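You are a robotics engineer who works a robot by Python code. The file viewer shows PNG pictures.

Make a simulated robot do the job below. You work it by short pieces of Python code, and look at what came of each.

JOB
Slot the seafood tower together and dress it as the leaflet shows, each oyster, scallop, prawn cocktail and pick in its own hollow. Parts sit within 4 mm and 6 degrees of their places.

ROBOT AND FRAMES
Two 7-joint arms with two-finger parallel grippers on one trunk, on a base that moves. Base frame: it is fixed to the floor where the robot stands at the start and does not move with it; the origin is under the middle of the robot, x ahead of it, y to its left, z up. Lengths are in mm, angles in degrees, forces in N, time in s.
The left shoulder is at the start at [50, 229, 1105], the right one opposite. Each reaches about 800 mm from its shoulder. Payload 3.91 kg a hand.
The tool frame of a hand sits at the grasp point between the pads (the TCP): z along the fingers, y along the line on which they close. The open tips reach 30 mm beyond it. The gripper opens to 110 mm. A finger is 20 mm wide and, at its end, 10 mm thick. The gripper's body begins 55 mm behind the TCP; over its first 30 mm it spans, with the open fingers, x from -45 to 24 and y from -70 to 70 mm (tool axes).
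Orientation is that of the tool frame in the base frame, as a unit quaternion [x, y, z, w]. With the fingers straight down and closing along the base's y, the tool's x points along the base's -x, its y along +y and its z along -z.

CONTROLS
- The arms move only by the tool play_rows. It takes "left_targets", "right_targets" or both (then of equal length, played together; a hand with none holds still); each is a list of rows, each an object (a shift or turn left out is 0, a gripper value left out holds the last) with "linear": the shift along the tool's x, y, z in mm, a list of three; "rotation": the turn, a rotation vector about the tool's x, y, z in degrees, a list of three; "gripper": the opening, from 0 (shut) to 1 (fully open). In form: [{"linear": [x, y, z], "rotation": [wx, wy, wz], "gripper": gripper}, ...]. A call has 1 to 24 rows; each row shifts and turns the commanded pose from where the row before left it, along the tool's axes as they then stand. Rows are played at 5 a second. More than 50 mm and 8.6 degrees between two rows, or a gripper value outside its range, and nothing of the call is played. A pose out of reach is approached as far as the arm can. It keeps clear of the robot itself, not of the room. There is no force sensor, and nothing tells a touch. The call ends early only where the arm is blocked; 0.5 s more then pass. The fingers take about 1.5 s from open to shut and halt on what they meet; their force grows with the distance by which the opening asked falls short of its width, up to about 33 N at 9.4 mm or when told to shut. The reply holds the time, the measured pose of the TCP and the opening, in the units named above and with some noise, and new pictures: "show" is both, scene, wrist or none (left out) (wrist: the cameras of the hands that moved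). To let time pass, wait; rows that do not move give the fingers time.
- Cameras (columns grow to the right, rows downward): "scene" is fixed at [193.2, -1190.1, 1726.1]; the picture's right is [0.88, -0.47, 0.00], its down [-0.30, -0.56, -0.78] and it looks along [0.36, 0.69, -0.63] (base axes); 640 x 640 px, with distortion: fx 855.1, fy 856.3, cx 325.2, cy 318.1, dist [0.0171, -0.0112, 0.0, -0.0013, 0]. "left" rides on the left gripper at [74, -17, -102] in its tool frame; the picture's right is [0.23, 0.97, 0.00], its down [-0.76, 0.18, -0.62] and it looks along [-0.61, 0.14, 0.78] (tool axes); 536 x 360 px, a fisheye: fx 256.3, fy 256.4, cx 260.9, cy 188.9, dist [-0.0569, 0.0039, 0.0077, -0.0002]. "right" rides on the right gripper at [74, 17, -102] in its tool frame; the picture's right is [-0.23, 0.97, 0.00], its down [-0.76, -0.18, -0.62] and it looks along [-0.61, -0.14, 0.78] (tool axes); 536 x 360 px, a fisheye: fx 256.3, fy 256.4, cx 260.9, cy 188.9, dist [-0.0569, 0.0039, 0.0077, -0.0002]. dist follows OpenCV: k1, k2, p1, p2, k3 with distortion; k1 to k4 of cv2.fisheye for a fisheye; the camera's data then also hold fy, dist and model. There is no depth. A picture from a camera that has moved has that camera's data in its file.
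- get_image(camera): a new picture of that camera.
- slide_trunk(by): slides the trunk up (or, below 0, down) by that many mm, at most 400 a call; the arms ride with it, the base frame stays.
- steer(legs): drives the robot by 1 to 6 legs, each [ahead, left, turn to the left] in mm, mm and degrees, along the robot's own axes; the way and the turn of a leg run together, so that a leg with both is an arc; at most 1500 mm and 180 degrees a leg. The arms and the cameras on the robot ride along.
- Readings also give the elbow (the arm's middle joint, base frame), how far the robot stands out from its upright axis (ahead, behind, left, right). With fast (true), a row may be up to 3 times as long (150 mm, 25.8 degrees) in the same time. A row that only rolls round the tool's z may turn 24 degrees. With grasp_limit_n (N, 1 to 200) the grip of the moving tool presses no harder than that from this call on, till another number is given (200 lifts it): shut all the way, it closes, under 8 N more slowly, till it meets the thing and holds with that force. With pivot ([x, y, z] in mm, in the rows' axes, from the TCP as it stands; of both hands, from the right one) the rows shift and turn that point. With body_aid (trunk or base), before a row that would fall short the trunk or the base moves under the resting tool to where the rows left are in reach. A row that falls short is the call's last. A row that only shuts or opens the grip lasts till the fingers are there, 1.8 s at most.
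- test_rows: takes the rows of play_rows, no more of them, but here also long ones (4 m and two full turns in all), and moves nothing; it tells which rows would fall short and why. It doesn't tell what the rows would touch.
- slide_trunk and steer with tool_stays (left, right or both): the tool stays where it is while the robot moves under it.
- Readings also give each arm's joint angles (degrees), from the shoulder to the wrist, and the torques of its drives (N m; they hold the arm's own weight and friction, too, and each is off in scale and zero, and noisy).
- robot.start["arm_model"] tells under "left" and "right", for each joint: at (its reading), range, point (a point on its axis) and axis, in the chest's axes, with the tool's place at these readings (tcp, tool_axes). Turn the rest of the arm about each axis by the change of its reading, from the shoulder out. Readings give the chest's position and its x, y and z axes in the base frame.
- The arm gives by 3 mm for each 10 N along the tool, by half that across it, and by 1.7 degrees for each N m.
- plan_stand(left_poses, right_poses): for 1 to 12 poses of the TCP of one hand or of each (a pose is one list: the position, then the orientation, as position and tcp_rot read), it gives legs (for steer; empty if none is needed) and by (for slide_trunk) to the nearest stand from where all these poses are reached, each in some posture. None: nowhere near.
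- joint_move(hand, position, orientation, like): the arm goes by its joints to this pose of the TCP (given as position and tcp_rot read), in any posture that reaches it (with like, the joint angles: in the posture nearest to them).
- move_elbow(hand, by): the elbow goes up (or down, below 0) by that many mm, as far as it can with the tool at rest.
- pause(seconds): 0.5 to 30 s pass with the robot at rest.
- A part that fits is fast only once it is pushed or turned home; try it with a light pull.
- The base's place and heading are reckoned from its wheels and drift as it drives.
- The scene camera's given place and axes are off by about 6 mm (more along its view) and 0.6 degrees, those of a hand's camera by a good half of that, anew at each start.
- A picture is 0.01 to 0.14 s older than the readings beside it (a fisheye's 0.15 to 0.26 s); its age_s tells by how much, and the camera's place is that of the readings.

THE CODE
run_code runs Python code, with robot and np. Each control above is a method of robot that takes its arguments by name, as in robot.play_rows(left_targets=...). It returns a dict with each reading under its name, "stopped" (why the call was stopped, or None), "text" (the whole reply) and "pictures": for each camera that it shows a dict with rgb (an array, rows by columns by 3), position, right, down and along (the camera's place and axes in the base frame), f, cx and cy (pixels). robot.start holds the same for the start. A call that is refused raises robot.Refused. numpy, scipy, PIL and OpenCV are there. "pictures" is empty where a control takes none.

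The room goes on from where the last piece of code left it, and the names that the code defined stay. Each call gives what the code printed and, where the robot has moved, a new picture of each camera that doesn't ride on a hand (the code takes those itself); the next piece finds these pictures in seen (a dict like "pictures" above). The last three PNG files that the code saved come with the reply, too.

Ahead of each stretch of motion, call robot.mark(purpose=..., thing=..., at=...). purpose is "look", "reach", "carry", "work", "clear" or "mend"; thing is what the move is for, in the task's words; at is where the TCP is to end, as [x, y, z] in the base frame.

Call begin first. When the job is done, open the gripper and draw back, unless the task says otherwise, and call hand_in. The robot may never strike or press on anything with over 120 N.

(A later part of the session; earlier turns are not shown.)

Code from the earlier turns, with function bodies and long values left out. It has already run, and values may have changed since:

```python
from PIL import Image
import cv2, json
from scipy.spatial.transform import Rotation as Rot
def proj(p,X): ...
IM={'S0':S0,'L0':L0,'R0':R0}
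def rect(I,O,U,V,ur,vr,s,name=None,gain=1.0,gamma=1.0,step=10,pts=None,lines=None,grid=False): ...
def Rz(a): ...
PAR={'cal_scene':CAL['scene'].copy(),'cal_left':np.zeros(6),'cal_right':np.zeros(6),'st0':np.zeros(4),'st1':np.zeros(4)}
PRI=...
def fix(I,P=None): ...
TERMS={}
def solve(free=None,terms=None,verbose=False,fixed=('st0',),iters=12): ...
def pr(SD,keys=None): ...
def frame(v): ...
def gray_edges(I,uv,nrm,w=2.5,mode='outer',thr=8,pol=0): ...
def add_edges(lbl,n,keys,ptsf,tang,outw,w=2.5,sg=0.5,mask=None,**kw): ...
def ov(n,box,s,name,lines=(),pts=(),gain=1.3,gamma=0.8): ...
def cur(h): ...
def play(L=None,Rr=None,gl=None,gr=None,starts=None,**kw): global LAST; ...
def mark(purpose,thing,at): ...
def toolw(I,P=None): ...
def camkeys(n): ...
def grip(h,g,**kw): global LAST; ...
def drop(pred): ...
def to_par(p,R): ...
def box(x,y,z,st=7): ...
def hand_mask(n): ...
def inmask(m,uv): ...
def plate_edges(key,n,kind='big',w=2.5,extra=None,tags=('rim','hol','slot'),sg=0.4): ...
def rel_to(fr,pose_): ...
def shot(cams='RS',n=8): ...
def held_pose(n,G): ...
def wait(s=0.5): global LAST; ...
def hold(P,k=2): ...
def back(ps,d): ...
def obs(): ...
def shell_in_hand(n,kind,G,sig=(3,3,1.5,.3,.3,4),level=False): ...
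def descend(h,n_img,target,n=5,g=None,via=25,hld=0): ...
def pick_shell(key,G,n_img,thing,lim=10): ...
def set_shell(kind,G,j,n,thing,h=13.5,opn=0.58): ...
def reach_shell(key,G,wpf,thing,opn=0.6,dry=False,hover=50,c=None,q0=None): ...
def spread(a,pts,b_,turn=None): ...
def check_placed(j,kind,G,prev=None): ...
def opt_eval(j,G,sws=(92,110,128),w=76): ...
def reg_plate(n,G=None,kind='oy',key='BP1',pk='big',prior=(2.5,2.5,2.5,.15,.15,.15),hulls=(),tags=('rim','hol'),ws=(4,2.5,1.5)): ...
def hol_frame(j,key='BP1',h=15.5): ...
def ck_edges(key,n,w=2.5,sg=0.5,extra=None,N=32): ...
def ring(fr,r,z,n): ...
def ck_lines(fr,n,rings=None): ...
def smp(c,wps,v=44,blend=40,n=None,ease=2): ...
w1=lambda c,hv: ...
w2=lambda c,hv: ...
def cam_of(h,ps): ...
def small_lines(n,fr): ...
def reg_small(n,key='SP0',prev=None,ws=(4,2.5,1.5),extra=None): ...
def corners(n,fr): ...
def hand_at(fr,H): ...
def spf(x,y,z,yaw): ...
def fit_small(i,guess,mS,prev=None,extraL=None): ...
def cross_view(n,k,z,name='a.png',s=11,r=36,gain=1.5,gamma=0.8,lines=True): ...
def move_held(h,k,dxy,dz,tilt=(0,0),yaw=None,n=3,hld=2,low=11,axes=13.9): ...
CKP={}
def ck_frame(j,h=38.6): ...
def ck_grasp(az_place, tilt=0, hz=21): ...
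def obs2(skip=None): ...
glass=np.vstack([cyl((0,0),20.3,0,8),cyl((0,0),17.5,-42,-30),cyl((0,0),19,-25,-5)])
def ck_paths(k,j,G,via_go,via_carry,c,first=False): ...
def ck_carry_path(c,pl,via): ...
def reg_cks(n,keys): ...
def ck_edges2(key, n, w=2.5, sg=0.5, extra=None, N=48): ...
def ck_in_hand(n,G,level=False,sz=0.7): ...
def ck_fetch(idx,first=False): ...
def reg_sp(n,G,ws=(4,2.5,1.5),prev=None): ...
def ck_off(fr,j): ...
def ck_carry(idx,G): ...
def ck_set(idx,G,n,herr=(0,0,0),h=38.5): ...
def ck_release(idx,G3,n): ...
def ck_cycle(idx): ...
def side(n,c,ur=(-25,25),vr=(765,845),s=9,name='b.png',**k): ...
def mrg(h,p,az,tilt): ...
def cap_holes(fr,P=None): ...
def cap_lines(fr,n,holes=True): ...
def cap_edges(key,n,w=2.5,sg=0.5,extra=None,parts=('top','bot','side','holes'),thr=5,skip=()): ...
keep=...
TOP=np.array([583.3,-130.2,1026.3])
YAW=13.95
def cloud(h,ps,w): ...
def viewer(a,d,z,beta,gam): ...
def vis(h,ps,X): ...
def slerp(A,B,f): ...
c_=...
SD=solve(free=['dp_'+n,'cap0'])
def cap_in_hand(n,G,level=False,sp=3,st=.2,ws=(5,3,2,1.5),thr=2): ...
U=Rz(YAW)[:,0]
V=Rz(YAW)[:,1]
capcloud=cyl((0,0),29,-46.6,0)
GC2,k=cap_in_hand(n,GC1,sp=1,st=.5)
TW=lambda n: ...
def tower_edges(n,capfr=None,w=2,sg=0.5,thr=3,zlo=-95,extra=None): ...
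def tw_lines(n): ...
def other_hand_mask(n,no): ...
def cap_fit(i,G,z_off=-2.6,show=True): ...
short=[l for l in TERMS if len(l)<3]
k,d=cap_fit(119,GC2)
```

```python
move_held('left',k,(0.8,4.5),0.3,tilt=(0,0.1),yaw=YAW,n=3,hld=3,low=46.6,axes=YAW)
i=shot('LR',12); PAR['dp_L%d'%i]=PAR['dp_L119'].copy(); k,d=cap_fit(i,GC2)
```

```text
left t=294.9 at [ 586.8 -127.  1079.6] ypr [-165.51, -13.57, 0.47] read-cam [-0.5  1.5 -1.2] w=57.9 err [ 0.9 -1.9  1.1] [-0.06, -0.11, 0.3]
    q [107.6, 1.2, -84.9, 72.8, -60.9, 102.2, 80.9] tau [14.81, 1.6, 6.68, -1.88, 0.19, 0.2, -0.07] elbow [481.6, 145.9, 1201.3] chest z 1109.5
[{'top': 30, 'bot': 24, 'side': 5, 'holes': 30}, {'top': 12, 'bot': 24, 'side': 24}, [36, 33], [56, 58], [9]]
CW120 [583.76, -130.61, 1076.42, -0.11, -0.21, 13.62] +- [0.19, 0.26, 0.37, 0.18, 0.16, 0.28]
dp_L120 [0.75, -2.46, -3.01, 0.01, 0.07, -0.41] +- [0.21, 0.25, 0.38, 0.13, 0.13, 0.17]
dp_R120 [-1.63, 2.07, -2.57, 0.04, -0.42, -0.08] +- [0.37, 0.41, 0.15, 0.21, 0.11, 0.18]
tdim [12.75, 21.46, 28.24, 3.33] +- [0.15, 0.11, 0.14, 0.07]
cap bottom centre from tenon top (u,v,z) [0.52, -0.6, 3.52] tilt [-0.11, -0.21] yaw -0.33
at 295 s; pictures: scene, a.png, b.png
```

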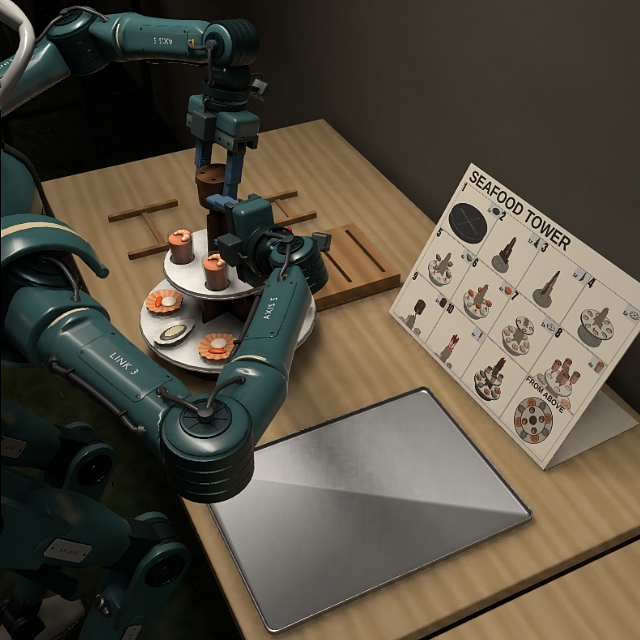

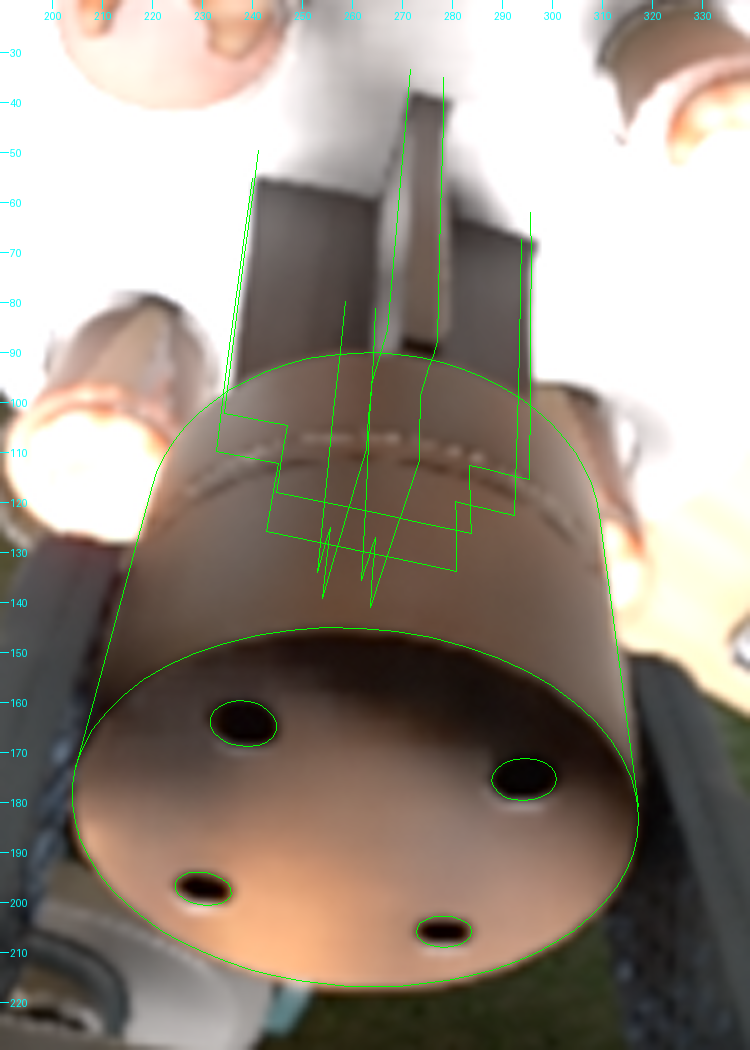

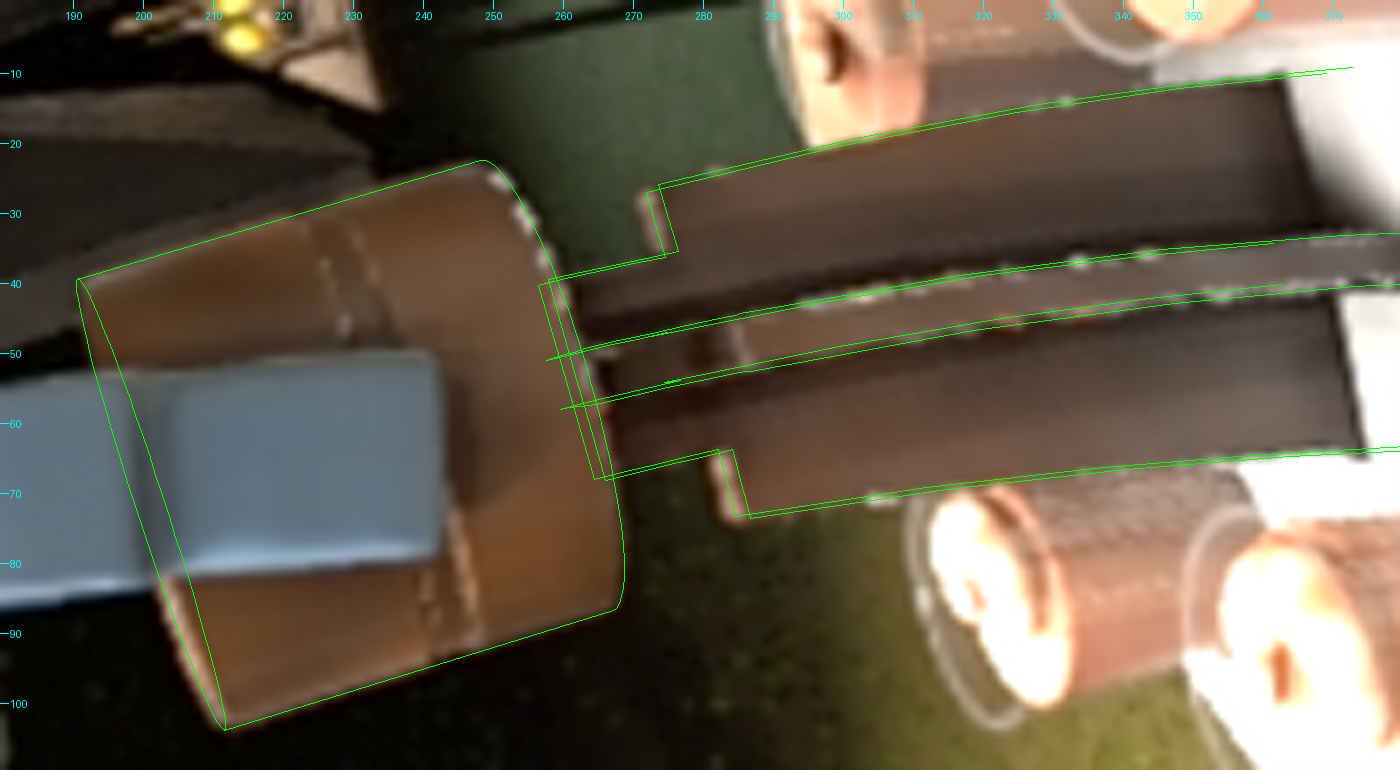

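```python
def nudge(h,steps,hld=3,axes=YAW):
    c=cur(h); P=[(c[0]+Rz(axes)@np.array(s,float),c[1]) for s in steps]
    return play(**{('L' if h=='left' else 'Rr'):hold(P,hld)},starts={h:c})
mark('carry','cap',cur('left')[0]-[0,0,19])
nudge('left',[(-0.3,0.7,-1),(-0.4,0.9,-2.5),(-0.4,0.9,-4.5),(-0.4,0.9,-6.5)])
j=i; i=shot('LR',12); PAR['dp_L%d'%i]=PAR['dp_L%d'%j].copy(); k,d=cap_fit(i,GC2)
```

```text
left t=296.4 at [ 585.6 -125.  1072.6] ypr [-165.58, -13.49, 0.47] read-cam [ 0.7 -2.3 -1. ] w=57.9 err [-0.5  1.2 -0.5] [0.02, -0.08, -0.07]
    q [107.0, 1.5, -85.2, 73.7, -61.2, 101.5, 81.1] tau [14.87, 2.93, 6.7, -1.79, 0.11, 0.16, -0.07] elbow [479.1, 145.8, 1202.1] chest z 1109.5
[{'top': 30, 'bot': 22, 'side': 5, 'holes': 30}, {'top': 12, 'bot': 24, 'side': 24}, [34, 43], [48, 52], [10]]
CW121 [583.15, -129.98, 1069.93, -0.25, -0.09, 14.34] +- [0.2, 0.24, 0.38, 0.18, 0.16, 0.28]
dp_L121 [1.18, -3.74, -2.58, -0.24, 0.26, 0.42] +- [0.22, 0.24, 0.39, 0.13, 0.13, 0.16]
dp_R121 [-1.54, 2.37, -2.57, -0.04, -0.47, 0.01] +- [0.38, 0.41, 0.15, 0.21, 0.12, 0.18]
tdim [12.96, 21.6, 28.36, 2.92] +- [0.2, 0.11, 0.14, 0.07]
cap bottom centre from tenon top (u,v,z) [-0.02, 0.04, -2.97] tilt [-0.25, -0.09] yaw 0.39
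at 296 s; pictures: scene, a.png, b.png
```

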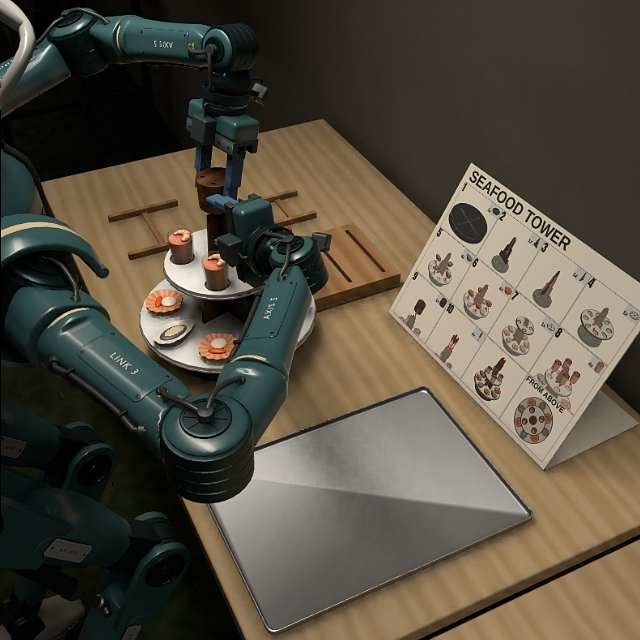

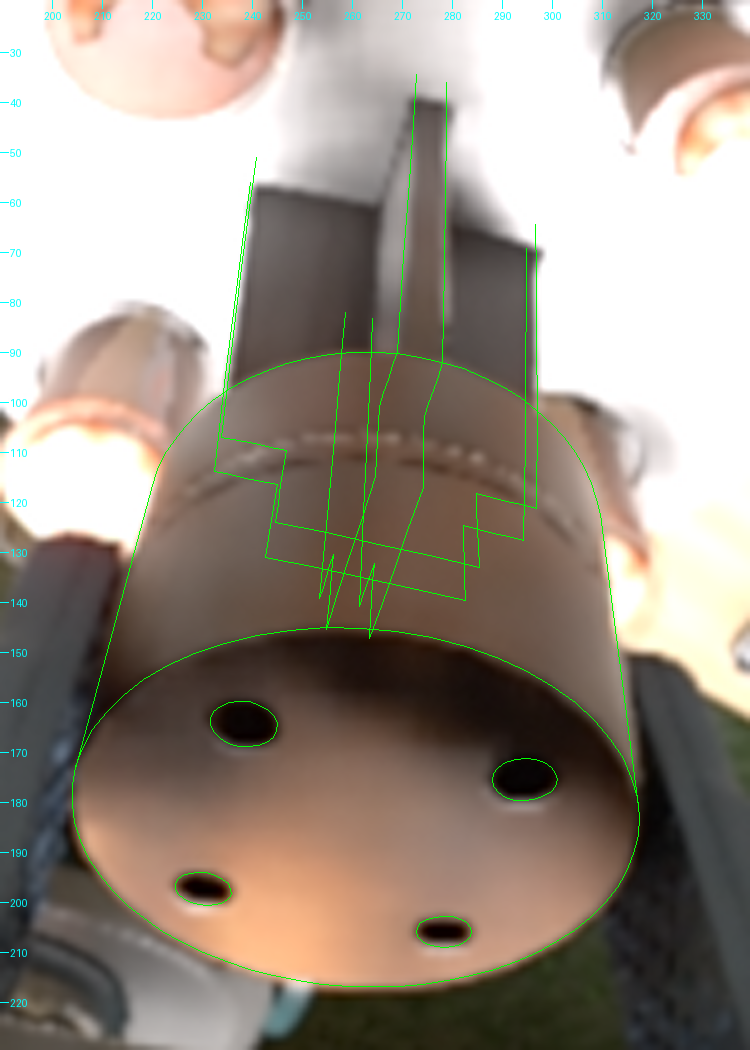

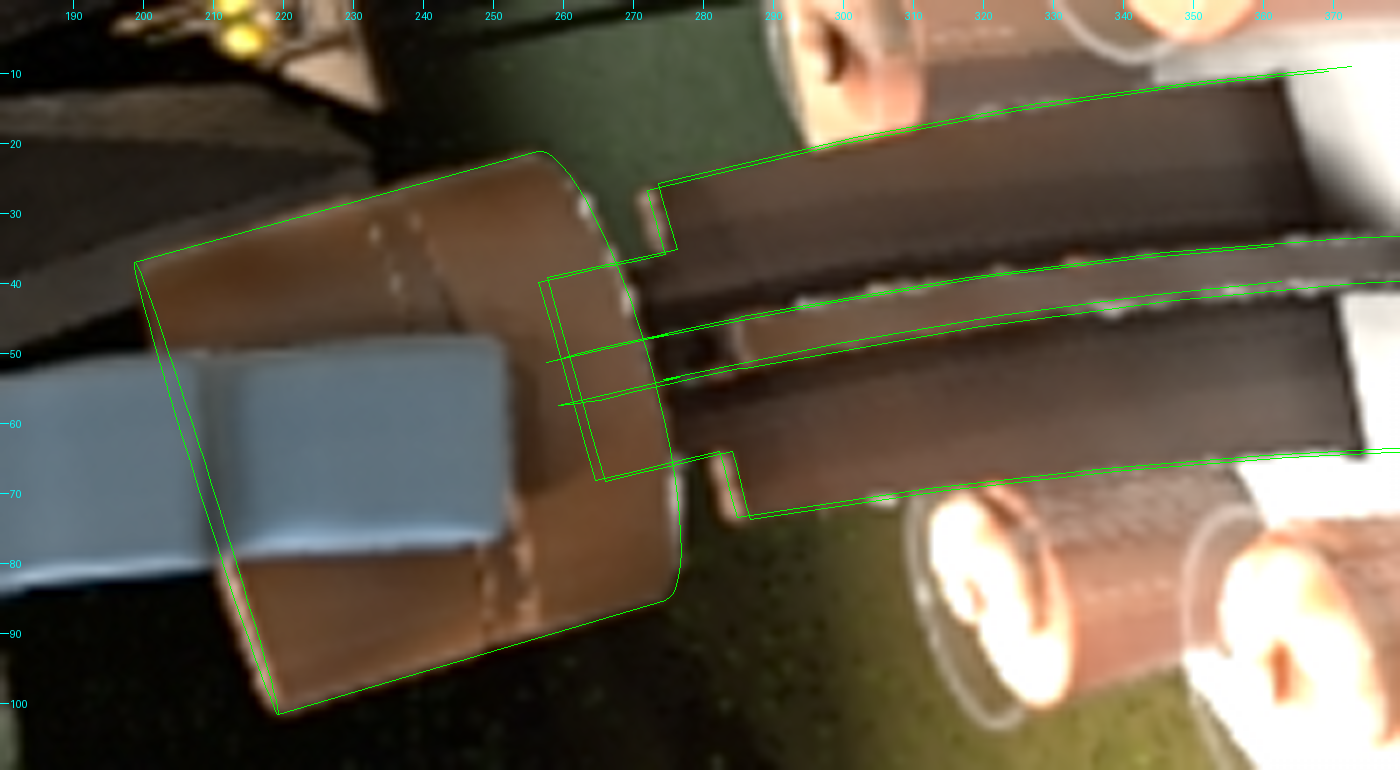

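```python
nudge('left',[(0,0,-3),(0,0,-6.5),(0,0,-10),(0,0,-12.5),(0,0,-13.6)])
j=i; i=shot('LR',12); PAR['dp_L%d'%i]=PAR['dp_L%d'%j].copy(); k,d=cap_fit(i,GC2)
rect(IM['R%d'%i],[TOP[0],TOP[1],0],U,[0,0,1],(-45,45),(985,1070),10,'a.png',gain=1.8,gamma=0.75,step=5)
```

```text
left t=298.1 at [ 585.9 -124.3 1061.6] ypr [-165.47, -13.59, 0.43] read-cam [-0.2 -2.4 -0.7] w=57.9 err [0.3 0.8 2.6] [0.01, 0.11, 0.1]
    q [106.0, 1.9, -85.9, 74.6, -61.9, 100.5, 81.1] tau [13.43, 1.84, 4.86, -1.43, -0.2, 0.28, -0.04] elbow [482.6, 152.3, 1197.2] chest z 1109.5
[{'top': 30, 'bot': 20, 'side': 5, 'holes': 30}, {'top': 7, 'bot': 24, 'side': 24}, [27, 38], [38, 48], [9]]
CW122 [583.69, -129.49, 1058.79, -0.18, -0.24, 14.26] +- [0.21, 0.24, 0.43, 0.18, 0.17, 0.28]
dp_L122 [1.25, -4.05, -2.87, -0.19, 0.11, 0.26] +- [0.23, 0.24, 0.43, 0.14, 0.14, 0.16]
dp_R122 [-1.51, 2.1, -2.58, -0.31, -0.42, -0.17] +- [0.39, 0.46, 0.15, 0.2, 0.13, 0.19]
tdim [12.55, 21.59, 28.37, 3.11] +- [0.3, 0.14, 0.15, 0.07]
cap bottom centre from tenon top (u,v,z) [0.74, 0.45, -14.11] tilt [-0.18, -0.24] yaw 0.31
at 298 s; pictures: scene, b.png, a.png
```

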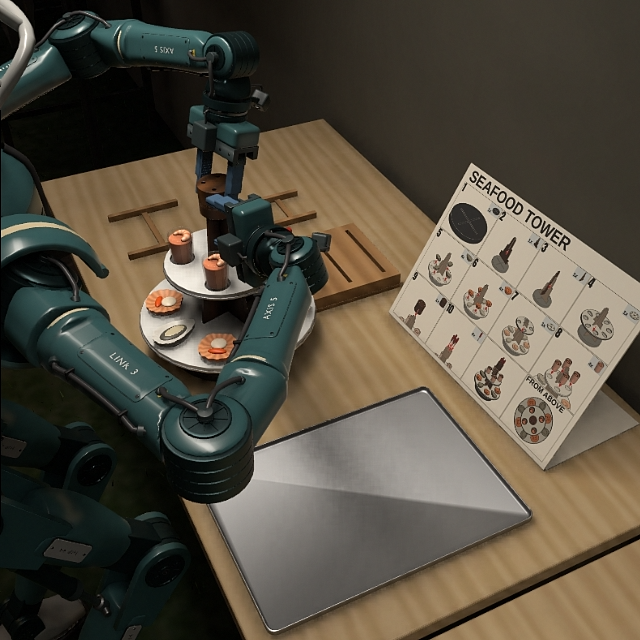

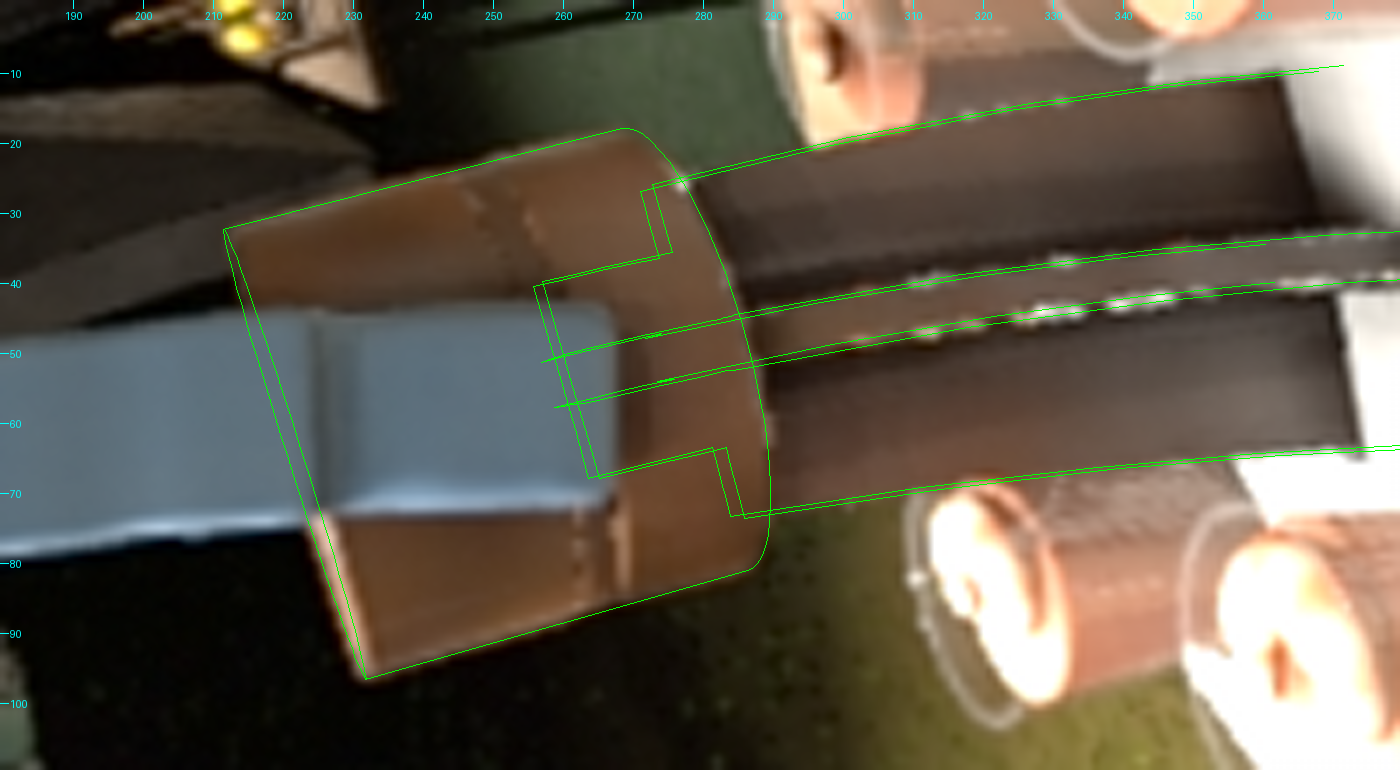

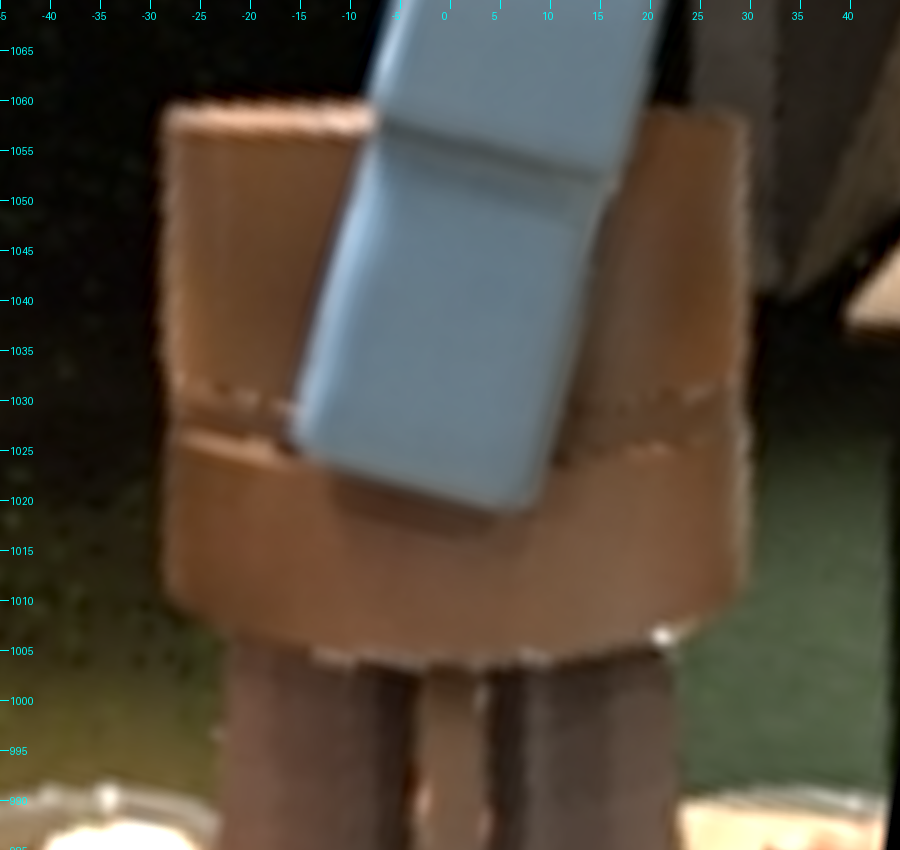

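```python
mark('clear','cap',cur('left')[0]+[0,0,50]); grip('left',0.645); wait(0.5)
j=i; i=shot('LRS',12); nl='L%d'%i; PAR['dp_'+nl]=PAR['dp_L%d'%j].copy()
G3,kk=cap_in_hand(nl,GC2,sp=2,st=.5); k,d=cap_fit(i,G3)
```

```text
left t=298.7 at [ 585.5 -123.9 1060.5] ypr [-165.45, -13.69, 0.4] read-cam [ 0.2 -2.2 -1.2] w=70.9
    q [105.8, 1.9, -86.0, 74.8, -62.1, 100.3, 81.2] tau [14.9, 2.43, 6.66, -1.51, 0.04, 0.05, -0.08] elbow [483.1, 147.8, 1194.9] chest z 1109.4
L123 {'top': 40, 'bot': 20, 'side': 19, 'holes': 32} rms 0.52 cap [583.24, -129.78, 1059.9, 0.02, 0.04, 14.28] moved [0.19, -0.67, 2.06, 0.21, 0.16, 0.01] sd [0.11, 0.06, 0.11, 0.12, 0.11, 0.26]
[{'top': 40, 'bot': 21, 'side': 19, 'holes': 32}, {'top': 7, 'bot': 23, 'side': 24}, [28, 39], [40, 46], [9]]
CW123 [583.67, -129.77, 1058.78, 0.16, 0.01, 14.27] +- [0.21, 0.24, 0.42, 0.17, 0.17, 0.27]
dp_L123 [1.69, -4.02, -3.98, -0.18, -0.01, 0.31] +- [0.22, 0.23, 0.43, 0.14, 0.14, 0.16]
dp_R123 [-1.42, 1.94, -2.58, -0.28, -0.55, 0.01] +- [0.4, 0.45, 0.15, 0.2, 0.13, 0.19]
tdim [12.55, 21.57, 28.29, 3.15] +- [0.3, 0.14, 0.15, 0.07]
cap bottom centre from tenon top (u,v,z) [0.45, 0.46, -14.12] tilt [0.16, 0.01] yaw 0.32
at 299 s; pictures: scene, a.png, b.png
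```

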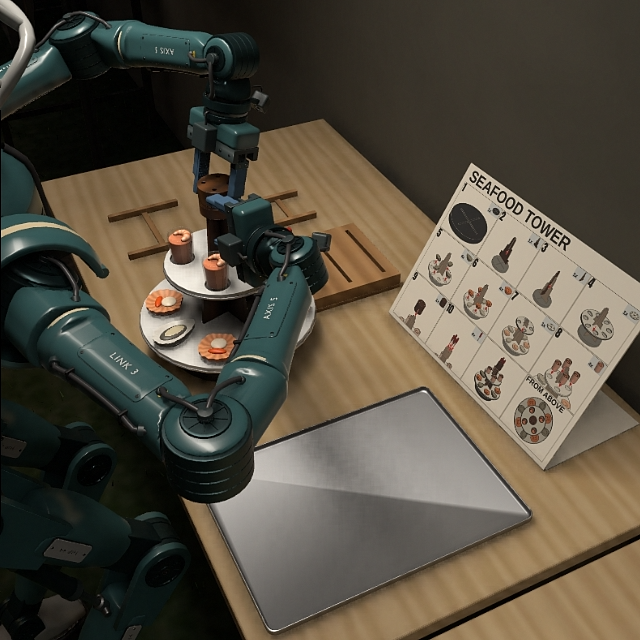

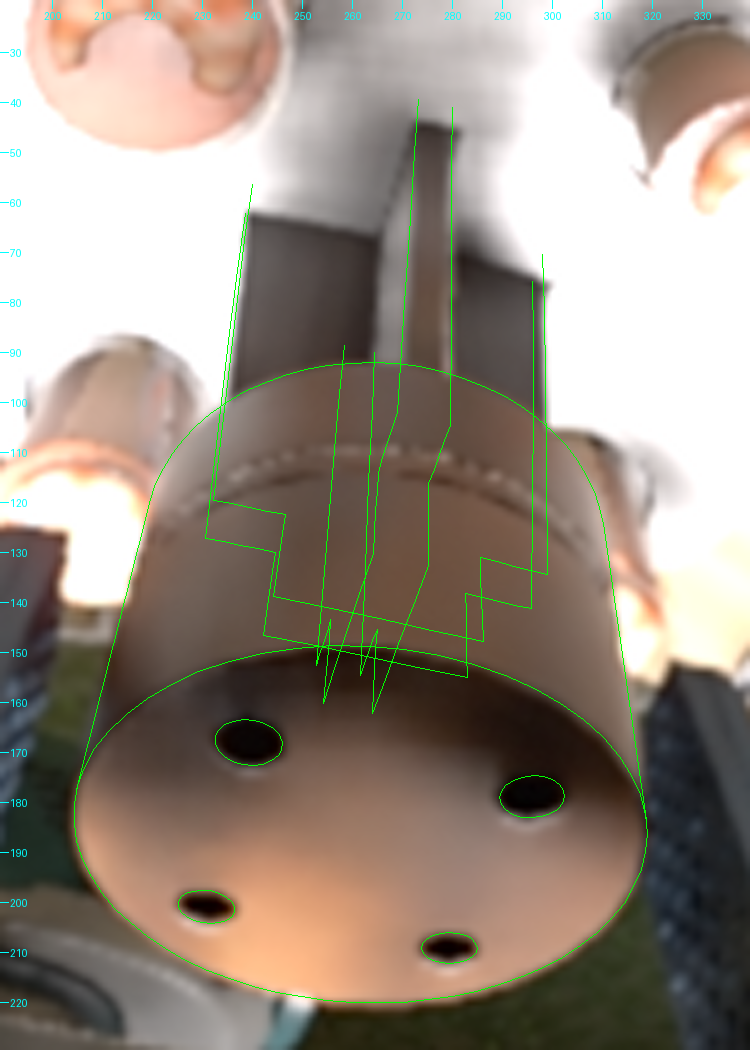

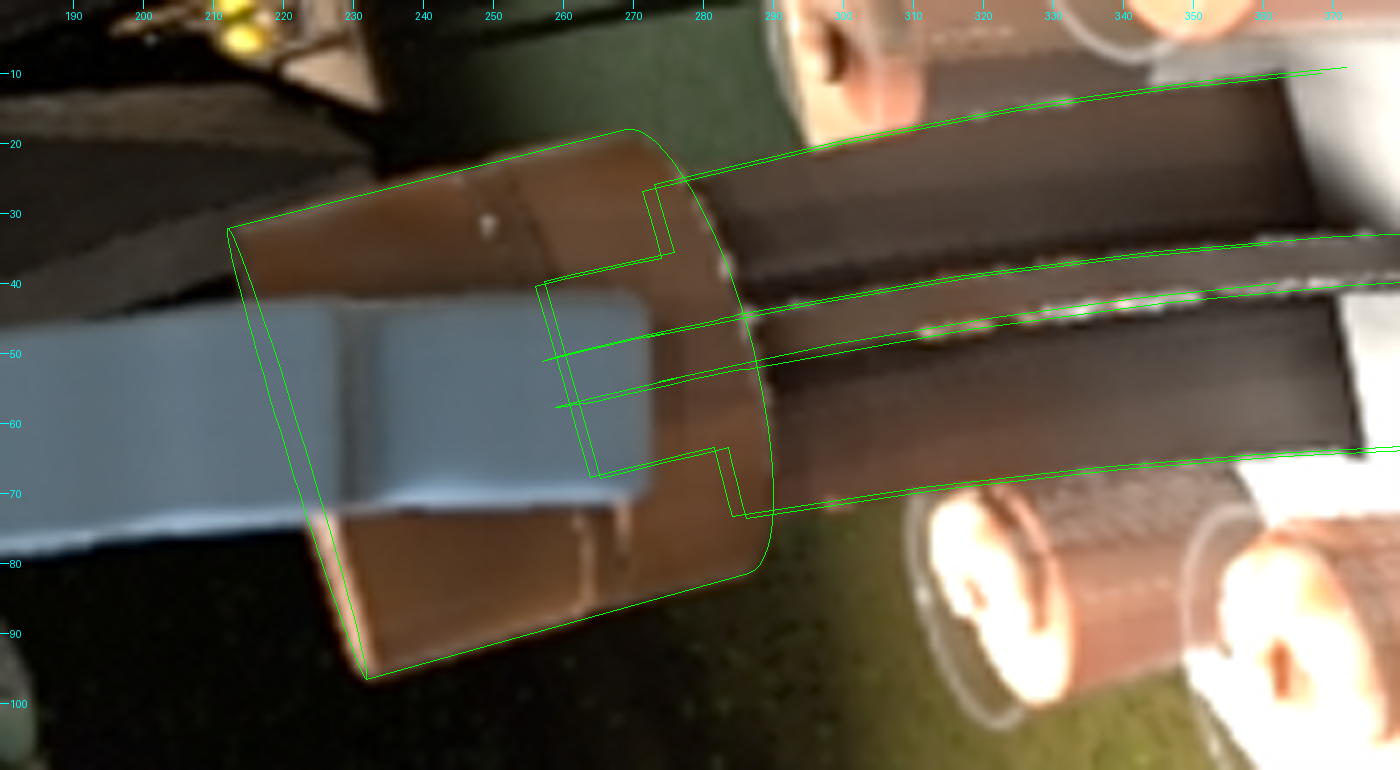

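```python
PAR['CAP']=PAR['CW123'].copy(); PAR['CAP'][2]=1058.6; PAR['CAP'][3:5]=0
from scipy.ndimage import spline_filter
PAR['pkdim']=np.array([5.75,38.,4.0,2.5,4.3,1.5,2.0]); PRI['pkdim']=(PAR['pkdim'].copy(),np.array([.5,2,.5,.7,.7,.7,.3]))  # r, L, top r, top chamfer h, bottom r, bottom chamfer h, stem r
def with_red(I):
    if 'spl_red2' not in I:
        a=np.asarray(I['rgb'],np.float32); v=np.clip(255*(a[...,0]-a[...,1])/(a[...,0]+25),0,255); I['spl_red2']=[spline_filter(v.astype(float))]*3
    return I['spl_red2']
def pk_rings(d,N=32):
    an=np.arange(N)*2*np.pi/N; D=np.stack([np.cos(an),np.sin(an),0*an],1)
    return np.vstack([D*r+[0,0,z] for r,z in ((d[2],0),(d[0],-d[3]),(d[0],-d[1]+d[5]),(d[4],-d[1]))])
def pk_hull(fr,n,stem=0):
    X=pk_rings(PAR['pkdim']); uv=proj(fix(IM[n]),fr[0]+X@fr[1].T); h=cv2.convexHull(uv.astype(np.float32))[:,0]; return np.vstack([h,h[:1]])
def pk_lines(fr,n,Ls=40):
    fr=frame(PAR[fr]) if isinstance(fr,str) else fr; F=fix(IM[n]); p,R=fr; d=PAR['pkdim']; l=np.cross(R[:,2],F['position']-p); l/=np.linalg.norm(l)
    return [pk_hull(fr,n),proj(F,[p+R[:,2]*(-d[1]-z)+s*d[6]*l for z,s in ((0,1),(Ls/2,1),(Ls,1),(Ls,-1),(Ls/2,-1),(0,-1))])]
def pk_edges(key,n,w=2.5,sg=0.5,others=(),stem=(4,11),extra=None,ends=True,thr=6,own=True):
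    I=IM[n]; F=fix(I); p,R=frame(PAR[key]); d=PAR['pkdim']; m=hand_mask(n) if own else np.zeros(I['rgb'].shape[:2],np.uint8); m2=np.zeros_like(m)
    for o in others: cv2.fillConvexPoly(m2,np.round(pk_hull(frame(PAR[o]),n)).astype(np.int32),1)
    m=m|cv2.dilate(m2,np.ones((5,5),np.uint8)); mk=lambda uv,X:~inmask(m,uv)&(True if extra is None else extra(uv,X))
    c=R.T@(F['position']-p); l=np.cross([0,0,1.],c); l/=np.linalg.norm(l); e=np.cross(l,[0,0,1.]); ez=np.array([0,0,1.])
    def mkf(g):
        def f(P):
            p,R=frame(P[key]); return p+g(P['pkdim'])@R.T
        return f
    S_=np.repeat([-1,1],10)[:,None]; fz=np.tile(np.linspace(0.1,0.92,10),2)[:,None]; old=I.get('spl'); I['spl']=with_red(I); cnt=[]
    cnt.append(add_edges(key+'s',n,[key,'pkdim'],mkf(lambda d:S_*d[0]*l-ez*fz*d[1]),np.tile(R[:,2],(20,1)),(S_*l)@R.T,w=w,sg=sg,mask=mk,pol=-1,mode='max',thr=thr))
    if ends:
        X=pk_rings(d); uv=proj(F,p+X@R.T); ax=proj(F,p)[0]-proj(F,p-R[:,2]*d[1])[0]; ax/=np.linalg.norm(ax); a0=np.arctan2(ax[1],ax[0]); an=a0+np.radians([-50,-25,0,25,50,130,155,180,205,230]); nr=np.stack([np.cos(an),np.sin(an)],1); js=(uv@nr.T).argmax(0)
        o=gray_edges(I,uv[js],nr,w,pol=-1,mode='max',thr=thr); H_,W_=m.shape; ok=np.isfinite(o)&mk(uv[js],None)&(uv[js].min(1)>4)&(uv[js,0]<W_-5)&(uv[js,1]<H_-5); M=(uv[js]+nr*np.nan_to_num(o)[:,None])[ok]; f_=mkf(lambda d:pk_rings(d)[js[ok]]); TERMS.pop(('edge',key+'e',n),None)
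        if ok.any(): TERMS[('edge',key+'e',n)]=(camkeys(n)+[key,'pkdim'],lambda P:((proj(fix(IM[n],P),f_(P))-M)*nr[ok]).sum(1)/sg)
        cnt.append(ok.sum())
    if old is None: del I['spl']
    else: I['spl']=old
    if stem:
        m3=np.zeros_like(m); cv2.fillConvexPoly(m3,np.round(pk_hull((p,R),n)).astype(np.int32),1); m3=cv2.dilate(m3,np.ones((3,3),np.uint8)); k_=max(3,int((stem[1]-stem[0])/2.5)); S2=np.repeat([-1,1],k_)[:,None]; zz=np.tile(np.linspace(*stem,k_),2)[:,None]
        cnt.append(add_edges(key+'t',n,[key,'pkdim'],mkf(lambda d:S2*d[6]*l-ez*(zz+d[1])),np.tile(R[:,2],(2*k_,1)),(S2*l)@R.T,w=min(w,1.75),sg=sg,mask=lambda uv,X:mk(uv,X)&~inmask(m3,uv),mode='near',thr=3))
    return [int(x) for x in cnt]
for j in range(4):
    k='pk%d'%j; PAR[k]=np.r_[PAR['X_pk%d'%j]+[0,0,52],0,0,0]; PRI[k]=(PAR[k].copy(),np.array([3,3,2,2.5,2.5,.001]))
    def hole(P,j=j,k=k):
        p,R=frame(P[k]); q=p+R[:,2]*(778.1-p[2])/R[2,2]; return (q-P['X_pk%d'%j])[:2]/0.8
    TERMS[('hole',k,'')]=([k],hole)
NS=['R84','R49','R114','L94','R58','R45','L40','R104','R74','R14','R5','R3']
ims=[]
for n in NS:
    uv=np.vstack([pk_hull(frame(PAR['pk%d'%j]),n) for j in range(4)]); c=(uv.min(0)+uv.max(0))/2; x0=int(np.clip(c[0]-60,0,416)); y0=int(np.clip(c[1]-60,0,240))
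    ims.append(ov(n,(x0,y0,x0+120,y0+120),3.5,'a.png',lines=sum([pk_lines('pk%d'%j,n,14) for j in range(4)],[]),gain=1,gamma=1))
W_=Image.new('RGB',(420*4,420*3))
for i_,im in enumerate(ims): W_.paste(im,(420*(i_%4),420*(i_//4)))
W_.save('a.png')
```

```text
at 299 s; pictures: a.png
```

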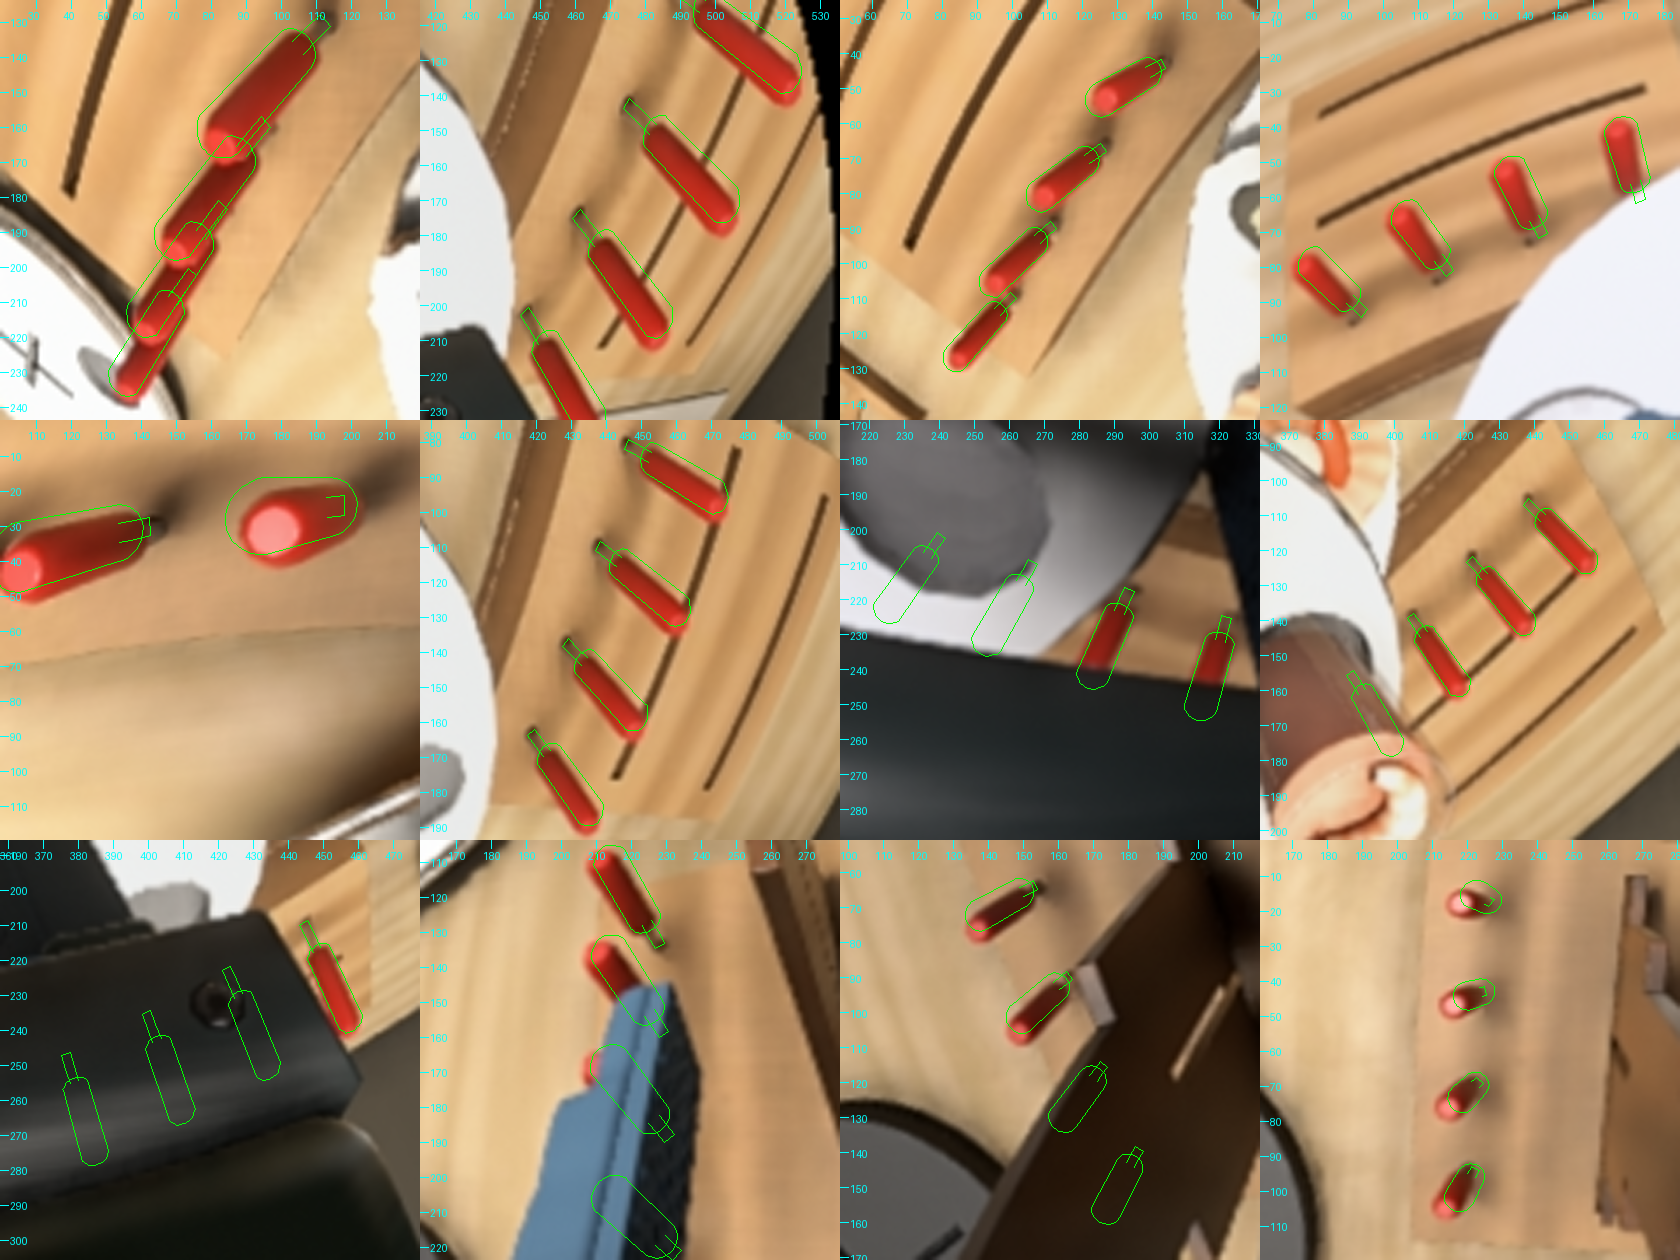

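```python
USE={'R49':[1,2,3],'R45':[0,1,2,3],'R114':[0,1,2,3],'L94':[0,1,2,3],'R58':[1,2],'R104':[0,1,2],'R84':[0],'R3':[0,1,2,3],'R5':[2,3]}
keep={n:(PAR['dp_'+n].copy(),PRI['dp_'+n]) for n in USE}
for n in USE: PRI['dp_'+n]=(PAR['dp_'+n].copy(),np.array([2,2,1.5,.15,.15,.15]))
for rep,w in enumerate((5,4,3,2,1.5,1.5)):
    c_={n:[pk_edges('pk%d'%j,n,w=w,stem=(5,11) if rep>2 and n not in('R3','R5','R58','L94') else None) for j in js] for n,js in USE.items()}
    SD=solve(free=['pk0','pk1','pk2','pk3']+(['pkdim'] if rep>1 else [])+['dp_'+n for n in USE],terms=lambda l:l[0]=='hole' or (l[0]=='edge' and str(l[1]).startswith('pk')),verbose=rep==5)
print(c_); pr(SD)
ims=[]
for n in list(USE)[:8]:
    uv=np.vstack([pk_hull(frame(PAR['pk%d'%j]),n) for j in range(4)]); c=(uv.min(0)+uv.max(0))/2; x0=int(np.clip(c[0]-60,0,416)); y0=int(np.clip(c[1]-60,0,240))
    ims.append(ov(n,(x0,y0,x0+120,y0+120),3.5,'a.png',lines=sum([pk_lines('pk%d'%j,n,14) for j in range(4)],[]),gain=1,gamma=1))
W_=Image.new('RGB',(420*4,420*2))
for i_,im in enumerate(ims): W_.paste(im,(420*(i_%4),420*(i_//4)))
W_.save('a.png')
for n in USE: PAR['dp_'+n],PRI['dp_'+n]=keep[n]
drop(lambda l:l[0]=='edge' and str(l[1]).startswith('pk'))
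```

```text
Traceback (most recent call last):
  File "code200", line 2, in <module>
    keep={n:(PAR['dp_'+n].copy(),PRI['dp_'+n]) for n in USE}
             ~~~^^^^^^^^^
KeyError: 'dp_R3'
at 299 s; pictures: none, as the robot has not moved
```

```python
for n in USE: camkeys(n)
keep={n:(PAR['dp_'+n].copy(),PRI['dp_'+n]) for n in USE}
for n in USE: PRI['dp_'+n]=(PAR['dp_'+n].copy(),np.array([2,2,1.5,.15,.15,.15]))
for rep,w in enumerate((5,4,3,2,1.5,1.5)):
    c_={n:[pk_edges('pk%d'%j,n,w=w,stem=(5,11) if rep>2 and n not in('R3','R5','R58','L94') else None) for j in js] for n,js in USE.items()}
    SD=solve(free=['pk0','pk1','pk2','pk3']+(['pkdim'] if rep>1 else [])+['dp_'+n for n in USE],terms=lambda l:l[0]=='hole' or (l[0]=='edge' and str(l[1]).startswith('pk')),verbose=rep==5)
print(c_); pr(SD)
ims=[]
for n in list(USE)[:8]:
    uv=np.vstack([pk_hull(frame(PAR['pk%d'%j]),n) for j in range(4)]); c=(uv.min(0)+uv.max(0))/2; x0=int(np.clip(c[0]-60,0,416)); y0=int(np.clip(c[1]-60,0,240))
    ims.append(ov(n,(x0,y0,x0+120,y0+120),3.5,'a.png',lines=sum([pk_lines('pk%d'%j,n,14) for j in range(4)],[]),gain=1,gamma=1))
W_=Image.new('RGB',(420*4,420*2))
for i_,im in enumerate(ims): W_.paste(im,(420*(i_%4),420*(i_//4)))
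W_.save('a.png')
for n in USE: PAR['dp_'+n],PRI['dp_'+n]=keep[n]
drop(lambda l:l[0]=='edge' and str(l[1]).startswith('pk'))
```

```text
big ('edge', 'pk3t', 'R45') [-2.2 -0.5 -1.   2.8]
  big ('edge', 'pk0s', 'R104') [-2.9 -2.7 -2.4]
  big ('edge', 'pk0e', 'R104') [-2.4]
  big ('edge', 'pk0t', 'R104') [-1.9]
{'R49': [[8, 8, 5], [20, 10, 6], [14, 5, 5]], 'R45': [[20, 10, 4], [20, 10, 4], [20, 10, 3], [20, 10, 4]], 'R114': [[20, 10, 0], [20, 10, 0], [20, 10, 1], [20, 10, 2]], 'L94': [[20, 10], [20, 10], [20, 10], [20, 10]], 'R58': [[20, 10], [20, 10]], 'R104': [[3, 1, 1], [20, 10, 3], [20, 10, 3]], 'R84': [[20, 10, 4]], 'R3': [[20, 10], [20, 10], [20, 10], [20, 9]], 'R5': [[20, 10], [20, 10]]}
pk0 [766.68, -101.99, 831.43, 1.74, -1.83, -0.0] +- [0.39, 0.41, 0.71, 0.34, 0.28, 0.0]
pk1 [768.25, -62.13, 831.83, 2.17, -1.88, -0.0] +- [0.38, 0.37, 0.68, 0.25, 0.27, 0.0]
pk2 [769.94, -22.13, 831.62, 2.24, -1.55, 0.0] +- [0.38, 0.37, 0.68, 0.24, 0.27, 0.0]
pk3 [771.66, 17.91, 831.55, 2.48, -1.56, 0.0] +- [0.42, 0.42, 0.7, 0.29, 0.4, 0.0]
pkdim [5.35, 38.13, 4.31, 2.04, 4.45, 1.65, 2.22] +- [0.03, 0.49, 0.24, 0.41, 0.33, 0.44, 0.1]
dp_R49 [-0.07, 1.1, 0.62, -0.03, -0.02, -0.03] +- [0.86, 0.69, 0.75, 0.13, 0.14, 0.14]
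dp_R45 [1.75, 1.49, -1.28, -0.18, -0.02, -0.09] +- [0.8, 0.7, 0.75, 0.13, 0.14, 0.13]
dp_R114 [0.81, -0.09, 0.69, 0.02, 0.0, -0.04] +- [0.63, 0.82, 0.96, 0.13, 0.14, 0.11]
dp_L94 [1.36, -2.84, -1.3, -0.08, 0.08, -0.12] +- [0.79, 0.66, 0.81, 0.13, 0.14, 0.13]
dp_R58 [1.64, 1.26, -3.1, 0.03, -0.06, -0.05] +- [0.4, 0.47, 0.72, 0.14, 0.14, 0.13]
dp_R104 [-0.52, 0.89, 1.05, 0.03, -0.03, -0.03] +- [1.24, 0.79, 1.02, 0.14, 0.14, 0.14]
dp_R84 [1.92, 0.01, -1.51, 0.07, -0.03, -0.02] +- [0.49, 1.05, 0.95, 0.15, 0.14, 0.15]
dp_R3 [3.23, 1.25, -0.26, 0.01, -0.09, -0.03] +- [0.71, 0.69, 0.93, 0.14, 0.14, 0.12]
dp_R5 [0.82, 1.89, 2.1, 0.08, -0.01, -0.02] +- [0.91, 0.68, 1.09, 0.14, 0.14, 0.14]
at 299 s; pictures: a.png
```

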